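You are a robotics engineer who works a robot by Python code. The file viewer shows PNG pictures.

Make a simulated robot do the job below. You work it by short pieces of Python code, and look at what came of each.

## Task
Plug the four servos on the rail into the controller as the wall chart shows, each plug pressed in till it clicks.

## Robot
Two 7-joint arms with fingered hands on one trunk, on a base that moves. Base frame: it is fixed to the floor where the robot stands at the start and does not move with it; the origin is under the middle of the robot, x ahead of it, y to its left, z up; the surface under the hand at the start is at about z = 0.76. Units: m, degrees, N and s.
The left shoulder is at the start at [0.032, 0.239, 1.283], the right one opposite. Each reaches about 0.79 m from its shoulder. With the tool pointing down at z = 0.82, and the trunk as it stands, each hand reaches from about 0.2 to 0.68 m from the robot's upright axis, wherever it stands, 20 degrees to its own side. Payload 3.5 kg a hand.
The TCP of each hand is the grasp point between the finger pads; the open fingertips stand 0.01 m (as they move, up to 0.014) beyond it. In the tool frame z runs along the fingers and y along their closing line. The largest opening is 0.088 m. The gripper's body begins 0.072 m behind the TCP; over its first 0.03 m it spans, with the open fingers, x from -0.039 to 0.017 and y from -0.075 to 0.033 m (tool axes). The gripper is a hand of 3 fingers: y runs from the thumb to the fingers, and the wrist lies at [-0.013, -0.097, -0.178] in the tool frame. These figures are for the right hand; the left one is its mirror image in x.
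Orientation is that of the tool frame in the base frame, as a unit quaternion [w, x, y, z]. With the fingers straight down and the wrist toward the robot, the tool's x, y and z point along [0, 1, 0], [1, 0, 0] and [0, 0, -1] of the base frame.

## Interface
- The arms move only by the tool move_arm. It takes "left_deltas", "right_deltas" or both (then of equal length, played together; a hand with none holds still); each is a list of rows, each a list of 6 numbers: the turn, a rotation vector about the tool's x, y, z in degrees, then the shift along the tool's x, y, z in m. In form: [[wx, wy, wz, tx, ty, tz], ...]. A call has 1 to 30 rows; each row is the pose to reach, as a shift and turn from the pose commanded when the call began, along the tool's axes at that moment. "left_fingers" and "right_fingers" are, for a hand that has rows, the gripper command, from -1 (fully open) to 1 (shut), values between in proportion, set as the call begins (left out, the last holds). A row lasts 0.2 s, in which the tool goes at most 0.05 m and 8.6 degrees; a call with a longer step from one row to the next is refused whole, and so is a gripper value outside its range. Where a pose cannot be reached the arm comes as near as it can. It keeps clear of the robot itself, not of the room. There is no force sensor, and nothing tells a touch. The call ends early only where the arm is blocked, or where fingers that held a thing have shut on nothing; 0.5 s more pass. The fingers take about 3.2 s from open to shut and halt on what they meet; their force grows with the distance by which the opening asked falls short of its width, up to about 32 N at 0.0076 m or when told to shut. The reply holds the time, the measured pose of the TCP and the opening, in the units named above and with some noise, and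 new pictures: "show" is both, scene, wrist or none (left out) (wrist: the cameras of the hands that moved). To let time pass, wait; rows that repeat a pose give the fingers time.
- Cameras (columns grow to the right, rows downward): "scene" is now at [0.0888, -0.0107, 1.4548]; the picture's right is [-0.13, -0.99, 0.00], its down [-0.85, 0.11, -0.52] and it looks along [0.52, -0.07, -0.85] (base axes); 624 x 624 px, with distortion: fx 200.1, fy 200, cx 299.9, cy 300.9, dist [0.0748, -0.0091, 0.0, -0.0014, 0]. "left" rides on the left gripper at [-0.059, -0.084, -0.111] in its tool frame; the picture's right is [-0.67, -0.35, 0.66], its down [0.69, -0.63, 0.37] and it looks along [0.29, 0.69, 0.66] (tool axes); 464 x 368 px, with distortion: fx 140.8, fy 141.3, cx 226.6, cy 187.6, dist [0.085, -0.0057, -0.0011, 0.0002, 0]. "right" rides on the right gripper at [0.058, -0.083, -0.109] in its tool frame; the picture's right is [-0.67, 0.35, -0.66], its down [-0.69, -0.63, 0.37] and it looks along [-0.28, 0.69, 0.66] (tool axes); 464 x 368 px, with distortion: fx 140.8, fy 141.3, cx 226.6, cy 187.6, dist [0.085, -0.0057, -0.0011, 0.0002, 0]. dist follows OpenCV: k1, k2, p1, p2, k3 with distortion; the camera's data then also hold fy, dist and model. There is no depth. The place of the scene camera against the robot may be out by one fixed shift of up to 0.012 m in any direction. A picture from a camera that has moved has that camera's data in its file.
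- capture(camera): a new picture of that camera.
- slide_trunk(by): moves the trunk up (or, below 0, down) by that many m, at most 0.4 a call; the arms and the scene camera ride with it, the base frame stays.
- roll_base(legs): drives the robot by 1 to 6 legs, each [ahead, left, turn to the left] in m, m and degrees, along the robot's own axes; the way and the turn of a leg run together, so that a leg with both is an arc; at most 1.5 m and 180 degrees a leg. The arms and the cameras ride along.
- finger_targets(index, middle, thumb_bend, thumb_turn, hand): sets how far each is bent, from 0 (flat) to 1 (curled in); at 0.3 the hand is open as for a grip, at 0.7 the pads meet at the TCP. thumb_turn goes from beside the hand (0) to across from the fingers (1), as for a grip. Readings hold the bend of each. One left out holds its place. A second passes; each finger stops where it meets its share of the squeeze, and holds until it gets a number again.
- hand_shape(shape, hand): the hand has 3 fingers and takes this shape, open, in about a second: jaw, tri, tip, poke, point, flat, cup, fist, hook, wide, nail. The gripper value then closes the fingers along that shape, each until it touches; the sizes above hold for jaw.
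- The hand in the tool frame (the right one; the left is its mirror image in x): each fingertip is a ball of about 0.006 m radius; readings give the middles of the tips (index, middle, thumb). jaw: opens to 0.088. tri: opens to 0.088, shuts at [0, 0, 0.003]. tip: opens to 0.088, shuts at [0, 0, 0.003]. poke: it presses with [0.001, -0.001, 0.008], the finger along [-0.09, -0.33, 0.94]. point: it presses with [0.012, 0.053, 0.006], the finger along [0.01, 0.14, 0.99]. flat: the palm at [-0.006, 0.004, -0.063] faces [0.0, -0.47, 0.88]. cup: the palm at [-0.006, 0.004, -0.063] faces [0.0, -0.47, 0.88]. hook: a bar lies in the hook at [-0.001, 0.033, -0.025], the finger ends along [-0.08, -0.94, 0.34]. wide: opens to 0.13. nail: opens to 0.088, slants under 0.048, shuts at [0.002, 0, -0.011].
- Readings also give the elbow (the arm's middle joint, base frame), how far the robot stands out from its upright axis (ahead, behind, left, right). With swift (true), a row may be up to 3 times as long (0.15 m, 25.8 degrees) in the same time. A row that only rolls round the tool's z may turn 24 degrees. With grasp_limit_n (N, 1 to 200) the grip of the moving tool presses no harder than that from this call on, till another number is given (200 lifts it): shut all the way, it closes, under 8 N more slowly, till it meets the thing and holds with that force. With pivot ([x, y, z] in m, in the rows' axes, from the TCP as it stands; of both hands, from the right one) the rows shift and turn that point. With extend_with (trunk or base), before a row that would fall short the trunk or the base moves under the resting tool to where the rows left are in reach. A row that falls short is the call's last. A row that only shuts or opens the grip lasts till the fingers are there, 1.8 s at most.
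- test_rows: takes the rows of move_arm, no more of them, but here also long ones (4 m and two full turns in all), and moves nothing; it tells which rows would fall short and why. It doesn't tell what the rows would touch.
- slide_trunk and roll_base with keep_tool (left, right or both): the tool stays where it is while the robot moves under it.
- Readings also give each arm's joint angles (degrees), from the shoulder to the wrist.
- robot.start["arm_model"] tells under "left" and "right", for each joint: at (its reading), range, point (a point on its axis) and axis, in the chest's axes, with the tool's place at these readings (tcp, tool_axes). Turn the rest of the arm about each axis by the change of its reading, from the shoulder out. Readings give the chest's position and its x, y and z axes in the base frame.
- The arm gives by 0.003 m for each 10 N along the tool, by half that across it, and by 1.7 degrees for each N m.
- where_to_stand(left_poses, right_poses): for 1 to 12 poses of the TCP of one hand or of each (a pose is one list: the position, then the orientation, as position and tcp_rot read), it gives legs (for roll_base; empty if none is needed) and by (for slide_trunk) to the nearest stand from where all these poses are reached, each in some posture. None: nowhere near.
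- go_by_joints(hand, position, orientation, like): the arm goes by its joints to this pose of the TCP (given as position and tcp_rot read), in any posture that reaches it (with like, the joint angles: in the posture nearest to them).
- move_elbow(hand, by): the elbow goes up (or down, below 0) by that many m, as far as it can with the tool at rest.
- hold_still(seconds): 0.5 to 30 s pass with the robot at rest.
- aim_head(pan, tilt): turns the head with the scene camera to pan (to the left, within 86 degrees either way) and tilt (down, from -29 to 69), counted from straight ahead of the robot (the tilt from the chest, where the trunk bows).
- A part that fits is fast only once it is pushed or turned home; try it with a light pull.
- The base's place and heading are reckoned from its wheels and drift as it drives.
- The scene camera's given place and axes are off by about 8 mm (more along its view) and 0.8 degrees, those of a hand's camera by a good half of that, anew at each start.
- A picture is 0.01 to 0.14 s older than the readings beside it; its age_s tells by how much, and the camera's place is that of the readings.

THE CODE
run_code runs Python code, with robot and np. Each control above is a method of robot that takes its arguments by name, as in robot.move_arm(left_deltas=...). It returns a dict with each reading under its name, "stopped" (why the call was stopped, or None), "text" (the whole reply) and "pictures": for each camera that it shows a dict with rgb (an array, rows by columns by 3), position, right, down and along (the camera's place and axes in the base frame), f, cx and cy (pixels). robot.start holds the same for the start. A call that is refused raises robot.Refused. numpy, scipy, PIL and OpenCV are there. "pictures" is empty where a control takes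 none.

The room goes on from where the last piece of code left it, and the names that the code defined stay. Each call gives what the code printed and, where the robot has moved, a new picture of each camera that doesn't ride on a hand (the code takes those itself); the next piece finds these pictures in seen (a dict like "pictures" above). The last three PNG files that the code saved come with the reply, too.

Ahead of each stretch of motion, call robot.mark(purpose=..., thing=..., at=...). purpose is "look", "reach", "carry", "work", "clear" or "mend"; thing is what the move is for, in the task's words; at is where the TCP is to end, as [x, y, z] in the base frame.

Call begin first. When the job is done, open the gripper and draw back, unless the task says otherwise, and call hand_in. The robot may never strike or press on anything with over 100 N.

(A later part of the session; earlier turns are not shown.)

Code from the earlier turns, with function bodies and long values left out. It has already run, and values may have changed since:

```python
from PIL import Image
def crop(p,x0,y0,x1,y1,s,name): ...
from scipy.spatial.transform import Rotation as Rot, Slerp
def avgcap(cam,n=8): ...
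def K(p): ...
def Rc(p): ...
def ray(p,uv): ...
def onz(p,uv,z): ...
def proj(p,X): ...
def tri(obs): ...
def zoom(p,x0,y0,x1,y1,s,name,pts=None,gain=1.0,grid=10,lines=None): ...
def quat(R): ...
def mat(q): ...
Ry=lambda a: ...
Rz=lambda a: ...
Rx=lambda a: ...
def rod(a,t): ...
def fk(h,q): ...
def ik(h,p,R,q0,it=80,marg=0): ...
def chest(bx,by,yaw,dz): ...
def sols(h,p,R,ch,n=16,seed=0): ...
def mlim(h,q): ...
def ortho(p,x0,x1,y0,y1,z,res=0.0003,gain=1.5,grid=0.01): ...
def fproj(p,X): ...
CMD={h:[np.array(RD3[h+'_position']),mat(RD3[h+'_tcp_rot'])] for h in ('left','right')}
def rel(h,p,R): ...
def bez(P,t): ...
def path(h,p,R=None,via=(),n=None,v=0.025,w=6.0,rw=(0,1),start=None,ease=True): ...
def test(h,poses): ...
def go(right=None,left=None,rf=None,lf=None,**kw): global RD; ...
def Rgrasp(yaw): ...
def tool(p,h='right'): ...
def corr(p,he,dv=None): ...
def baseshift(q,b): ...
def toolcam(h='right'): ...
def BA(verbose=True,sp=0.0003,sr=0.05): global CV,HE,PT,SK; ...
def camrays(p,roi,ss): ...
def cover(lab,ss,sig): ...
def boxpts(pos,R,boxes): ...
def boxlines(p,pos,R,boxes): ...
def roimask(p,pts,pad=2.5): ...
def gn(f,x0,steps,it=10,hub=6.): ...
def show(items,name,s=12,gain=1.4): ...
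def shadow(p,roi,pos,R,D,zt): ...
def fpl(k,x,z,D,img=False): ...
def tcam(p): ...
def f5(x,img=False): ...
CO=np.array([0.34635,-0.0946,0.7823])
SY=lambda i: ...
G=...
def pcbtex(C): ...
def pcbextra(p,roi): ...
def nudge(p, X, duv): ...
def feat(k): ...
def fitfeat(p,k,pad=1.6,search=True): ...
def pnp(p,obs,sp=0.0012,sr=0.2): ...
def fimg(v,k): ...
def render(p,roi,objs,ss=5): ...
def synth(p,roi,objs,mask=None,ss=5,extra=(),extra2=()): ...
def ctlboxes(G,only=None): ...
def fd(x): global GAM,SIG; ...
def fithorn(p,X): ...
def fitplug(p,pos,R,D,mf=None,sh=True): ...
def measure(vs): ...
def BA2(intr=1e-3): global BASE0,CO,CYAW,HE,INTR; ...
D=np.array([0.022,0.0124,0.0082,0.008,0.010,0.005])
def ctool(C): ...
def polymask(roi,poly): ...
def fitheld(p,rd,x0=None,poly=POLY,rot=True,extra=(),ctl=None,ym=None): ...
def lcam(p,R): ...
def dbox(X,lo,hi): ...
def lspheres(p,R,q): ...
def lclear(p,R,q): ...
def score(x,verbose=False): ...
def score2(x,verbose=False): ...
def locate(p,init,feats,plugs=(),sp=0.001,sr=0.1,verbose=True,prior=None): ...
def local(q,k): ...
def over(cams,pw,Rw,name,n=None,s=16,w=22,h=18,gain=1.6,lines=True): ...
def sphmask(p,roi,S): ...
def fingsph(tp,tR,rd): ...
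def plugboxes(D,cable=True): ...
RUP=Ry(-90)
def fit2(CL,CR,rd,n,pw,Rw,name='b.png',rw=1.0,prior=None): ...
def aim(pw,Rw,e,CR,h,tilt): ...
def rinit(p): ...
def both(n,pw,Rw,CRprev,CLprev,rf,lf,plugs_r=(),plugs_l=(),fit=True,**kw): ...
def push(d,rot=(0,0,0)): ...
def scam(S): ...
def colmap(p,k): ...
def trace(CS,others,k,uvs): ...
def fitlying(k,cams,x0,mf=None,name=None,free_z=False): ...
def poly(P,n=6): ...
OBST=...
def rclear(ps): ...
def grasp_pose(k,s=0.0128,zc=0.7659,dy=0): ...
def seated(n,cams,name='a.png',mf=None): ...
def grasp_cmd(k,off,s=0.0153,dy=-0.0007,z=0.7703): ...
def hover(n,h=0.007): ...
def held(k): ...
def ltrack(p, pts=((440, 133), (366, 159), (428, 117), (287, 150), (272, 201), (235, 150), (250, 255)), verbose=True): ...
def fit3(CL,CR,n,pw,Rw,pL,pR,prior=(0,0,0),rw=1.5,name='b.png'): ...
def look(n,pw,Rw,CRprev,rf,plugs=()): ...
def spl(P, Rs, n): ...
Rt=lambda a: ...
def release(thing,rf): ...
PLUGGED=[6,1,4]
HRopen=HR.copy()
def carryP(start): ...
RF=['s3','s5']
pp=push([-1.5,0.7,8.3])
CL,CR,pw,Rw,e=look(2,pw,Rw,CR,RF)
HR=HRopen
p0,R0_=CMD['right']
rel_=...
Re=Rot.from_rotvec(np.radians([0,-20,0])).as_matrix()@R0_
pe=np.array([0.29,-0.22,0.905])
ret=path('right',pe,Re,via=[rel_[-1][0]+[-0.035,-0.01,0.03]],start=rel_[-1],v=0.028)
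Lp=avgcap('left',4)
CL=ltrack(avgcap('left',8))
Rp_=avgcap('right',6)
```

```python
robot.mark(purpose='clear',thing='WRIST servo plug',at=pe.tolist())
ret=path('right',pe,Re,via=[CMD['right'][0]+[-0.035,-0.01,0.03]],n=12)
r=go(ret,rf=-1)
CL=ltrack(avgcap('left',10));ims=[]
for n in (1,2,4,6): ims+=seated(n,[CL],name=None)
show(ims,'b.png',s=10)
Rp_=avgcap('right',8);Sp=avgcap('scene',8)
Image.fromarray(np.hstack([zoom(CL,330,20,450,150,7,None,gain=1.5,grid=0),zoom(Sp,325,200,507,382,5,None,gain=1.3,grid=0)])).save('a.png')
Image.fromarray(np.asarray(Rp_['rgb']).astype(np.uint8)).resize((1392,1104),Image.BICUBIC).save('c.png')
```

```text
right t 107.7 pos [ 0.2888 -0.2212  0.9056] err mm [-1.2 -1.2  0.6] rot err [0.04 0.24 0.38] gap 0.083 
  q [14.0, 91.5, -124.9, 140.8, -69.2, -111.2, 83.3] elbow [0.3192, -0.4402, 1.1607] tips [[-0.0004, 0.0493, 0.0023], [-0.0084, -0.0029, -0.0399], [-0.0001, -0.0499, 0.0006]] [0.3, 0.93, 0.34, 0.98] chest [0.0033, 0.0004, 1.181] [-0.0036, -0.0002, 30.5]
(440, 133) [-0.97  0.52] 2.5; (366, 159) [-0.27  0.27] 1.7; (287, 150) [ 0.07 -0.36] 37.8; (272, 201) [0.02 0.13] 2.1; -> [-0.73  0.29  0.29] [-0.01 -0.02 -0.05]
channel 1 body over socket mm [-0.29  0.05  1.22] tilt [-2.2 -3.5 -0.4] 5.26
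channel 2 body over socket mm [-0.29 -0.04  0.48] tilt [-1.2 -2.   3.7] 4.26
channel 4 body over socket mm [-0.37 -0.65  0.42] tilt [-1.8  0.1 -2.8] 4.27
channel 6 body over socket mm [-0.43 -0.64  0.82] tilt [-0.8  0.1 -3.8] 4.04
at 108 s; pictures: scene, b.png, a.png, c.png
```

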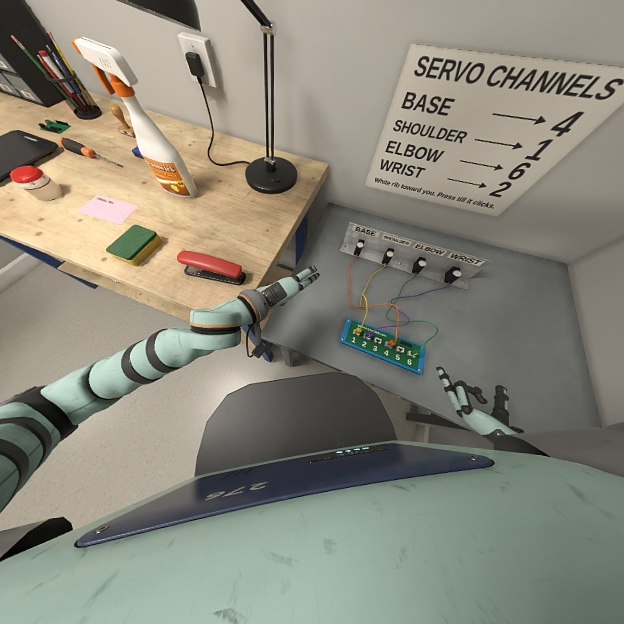

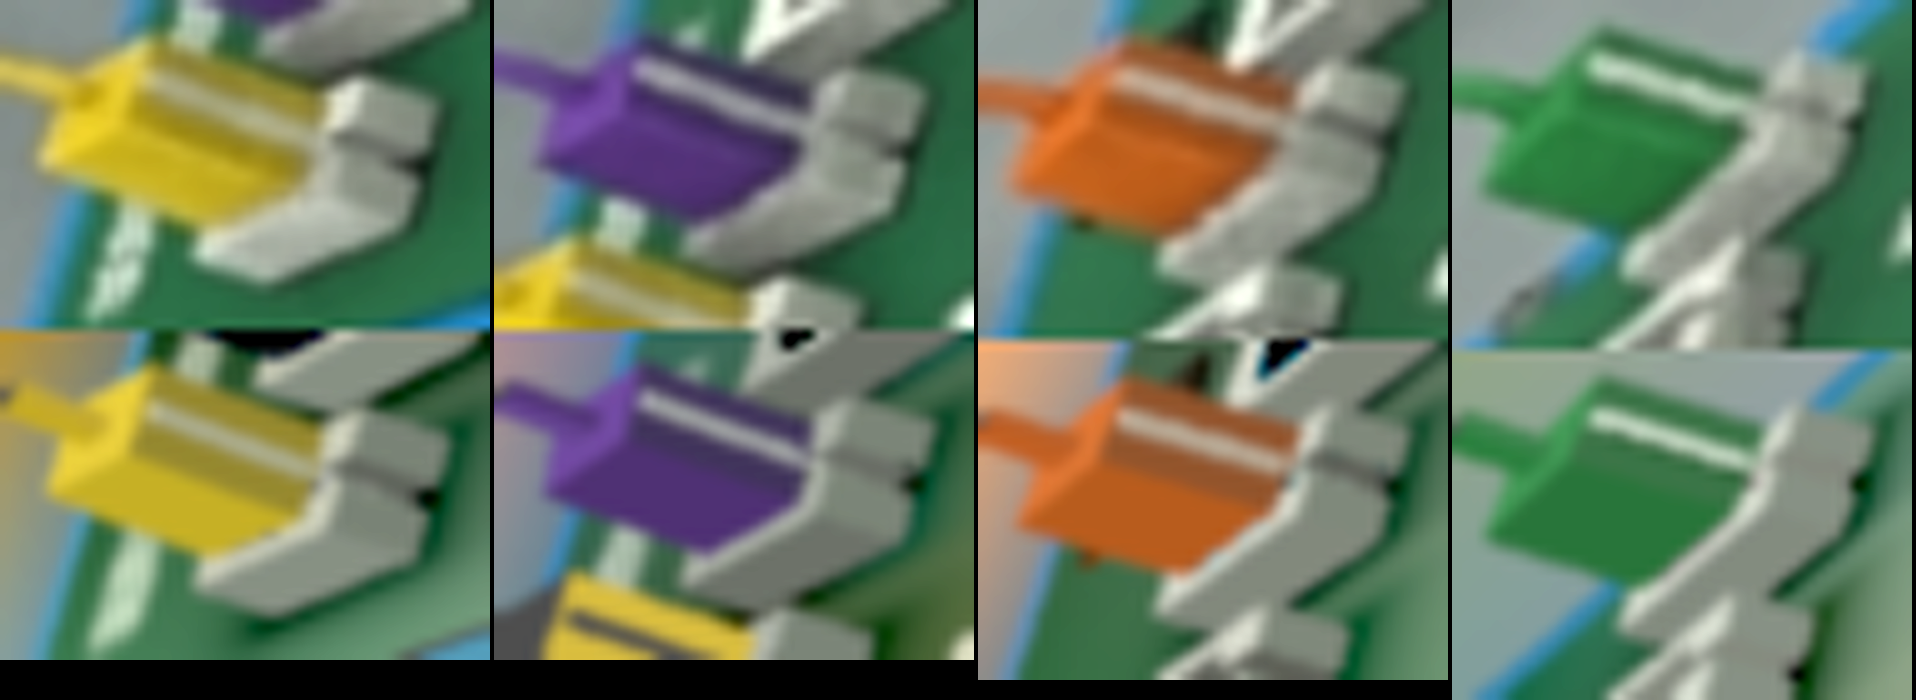

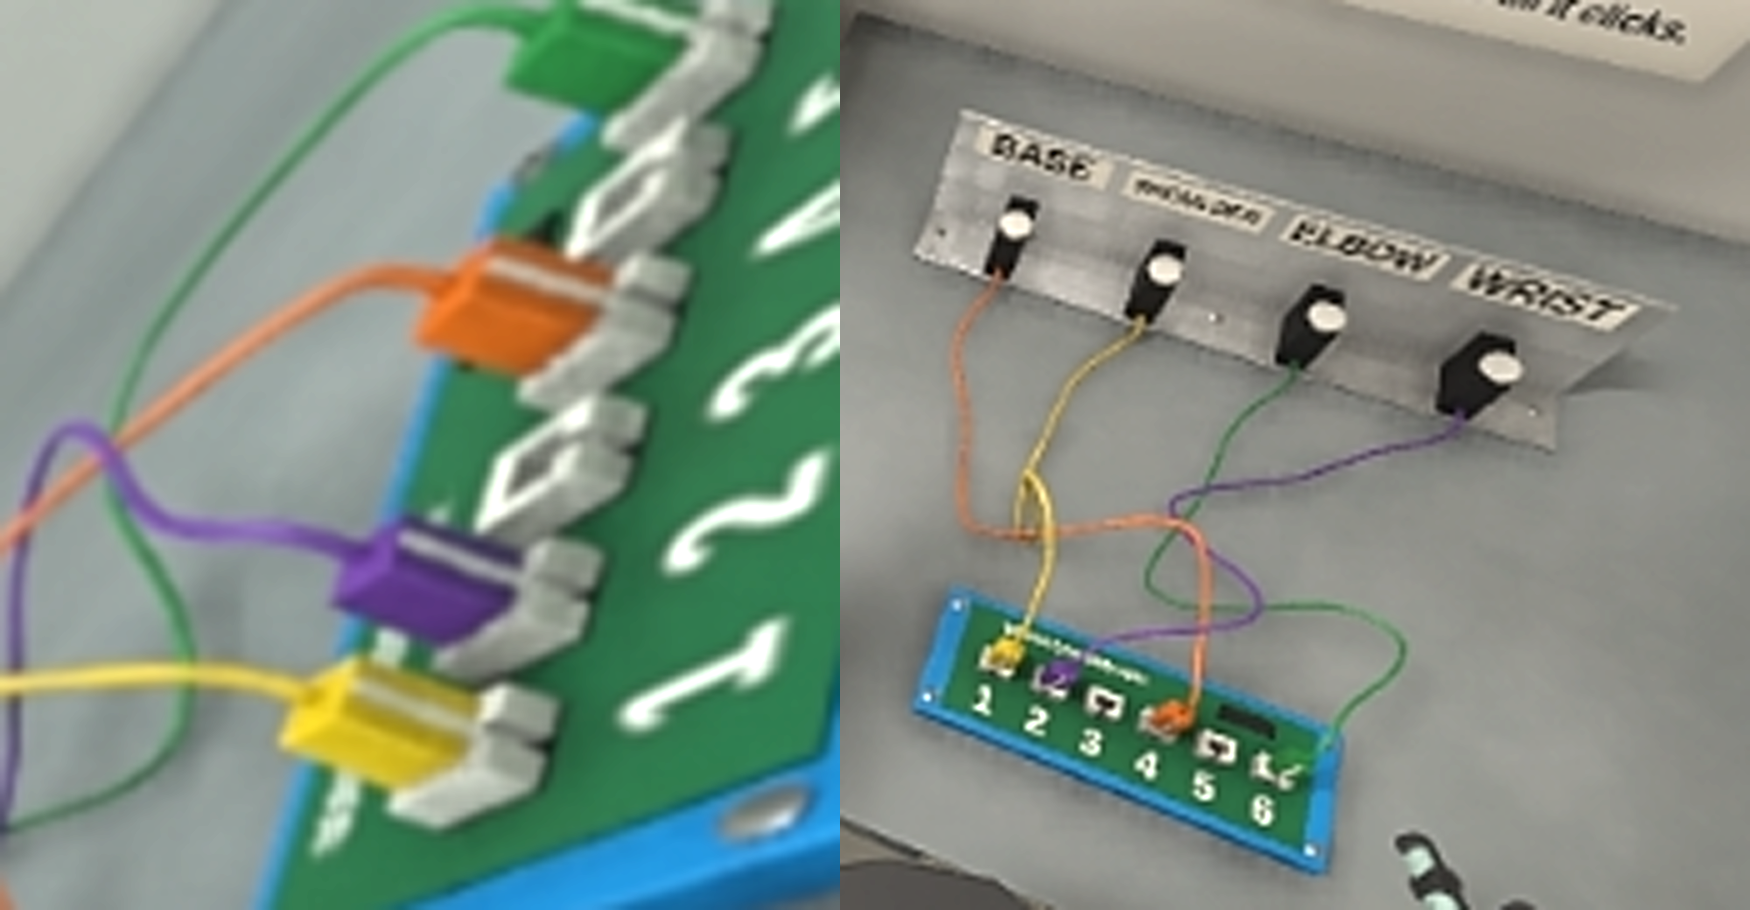

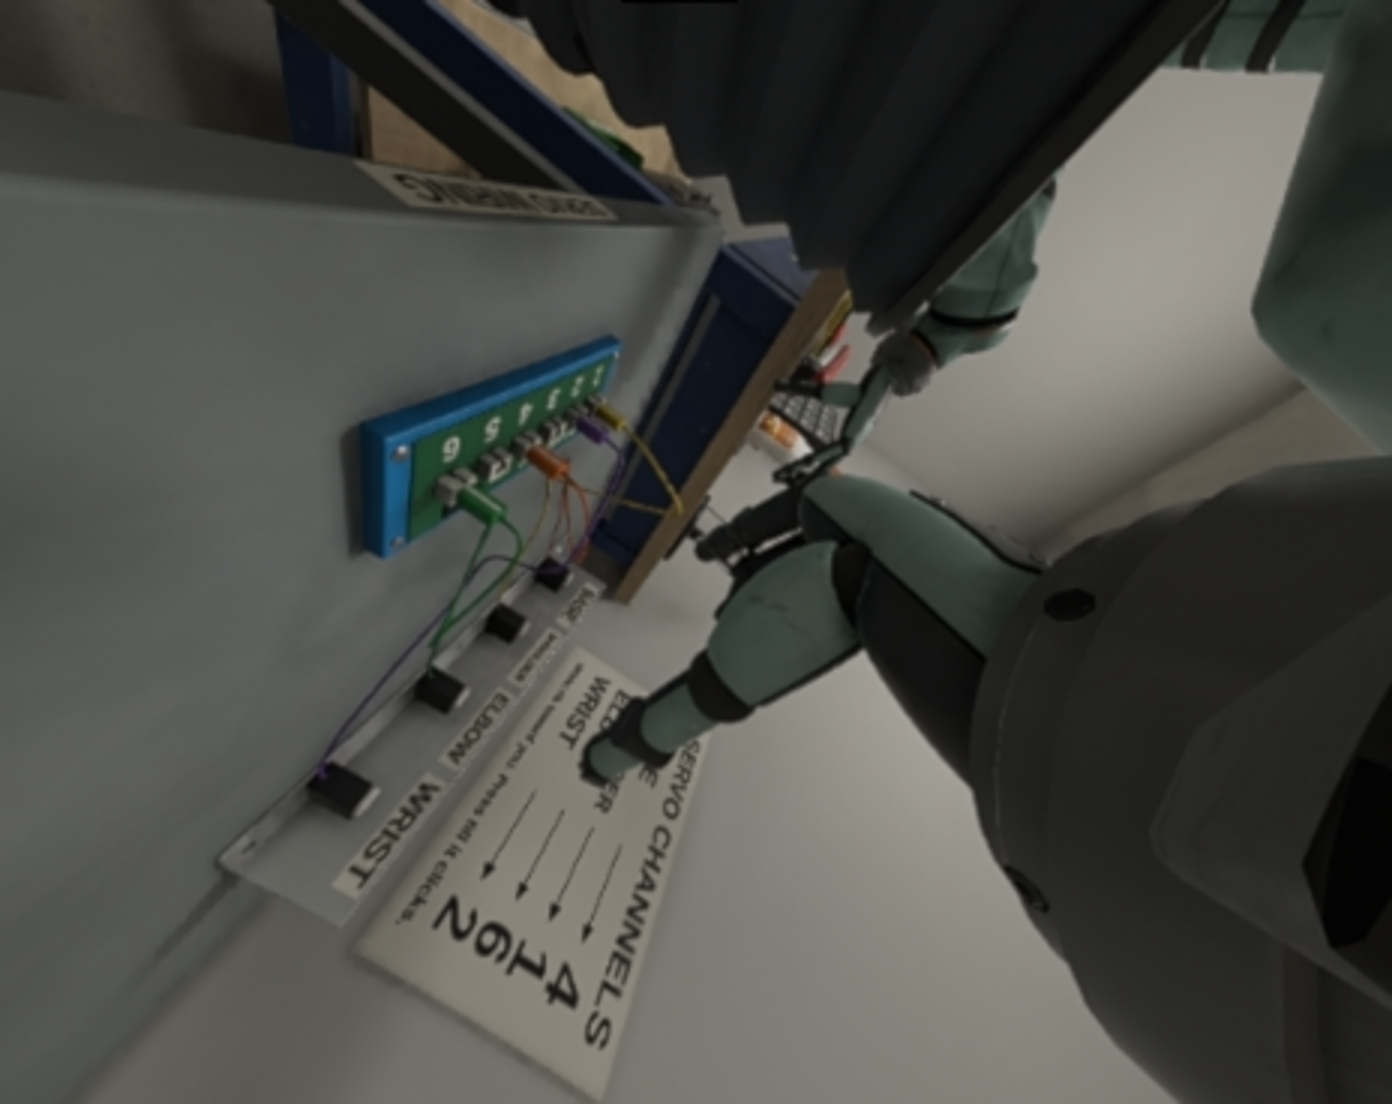

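```python
def seated2(n,c):
    c0=CO+[0,SY(n),0]
    roi,m=roimask(c,np.vstack([boxpts(c0,RUP,plugboxes(D,False)),boxpts(CO,np.eye(3),feat('s%d'%n)[1])]),1.8)
    view=c0-np.array(c['position']);view/=np.linalg.norm(view)
    def f(x,img=False):
        s_=x[:3]
        oth=[(CO+s_,np.eye(3),ctlboxes(G,[n-1,n,n+1]))]+[(CO+s_+[0,SY(k),0],RUP,[(30+6*i+b[0],*b[1:]) for b in plugboxes(D)]) for i,k in enumerate(PLUGGED) if k!=n]
        o=synth(c,roi,[(c0+s_+[0,0,x[3]],RUP,plugboxes(D))]+oth,m,ss=3,extra2=pcbextra(c,roi))
        return (c,roi,o[1]) if img else np.r_[o[0],s_@view*3e5]
    x,s,sd=gn(f,np.array([0,0,0.0005,0]),[2e-4]*4);print(n,'shift',(x[:3]*1e3).round(2),'gap mm',round(x[3]*1e3,2),'res',round(s,2))
    return f(x,True)
show([seated2(n,CL) for n in (1,2,4,6)],'b.png',s=10)
```

```text
1 shift [-0.01 -0.56  0.66] gap mm -0.89 res 5.16
2 shift [-0.08 -0.5   0.58] gap mm -0.72 res 4.38
4 shift [-0.2  -0.33  0.38] gap mm -0.11 res 4.14
6 shift [-0.41 -0.43  0.56] gap mm 0.25 res 3.79
at 108 s; pictures: b.png
```

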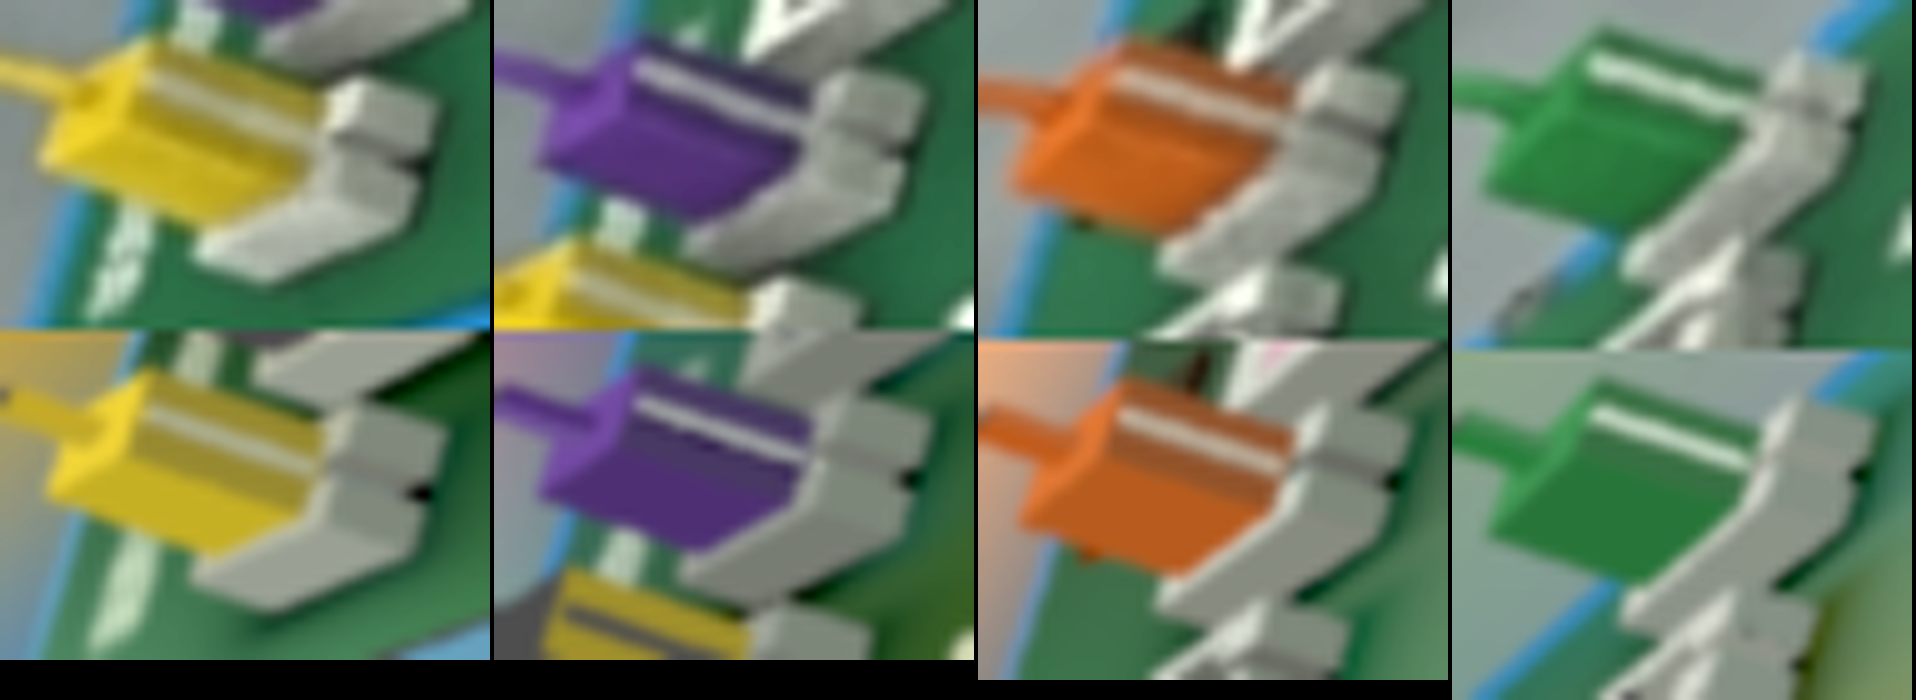

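Request:
hand_in()

```text
Handed in.
```

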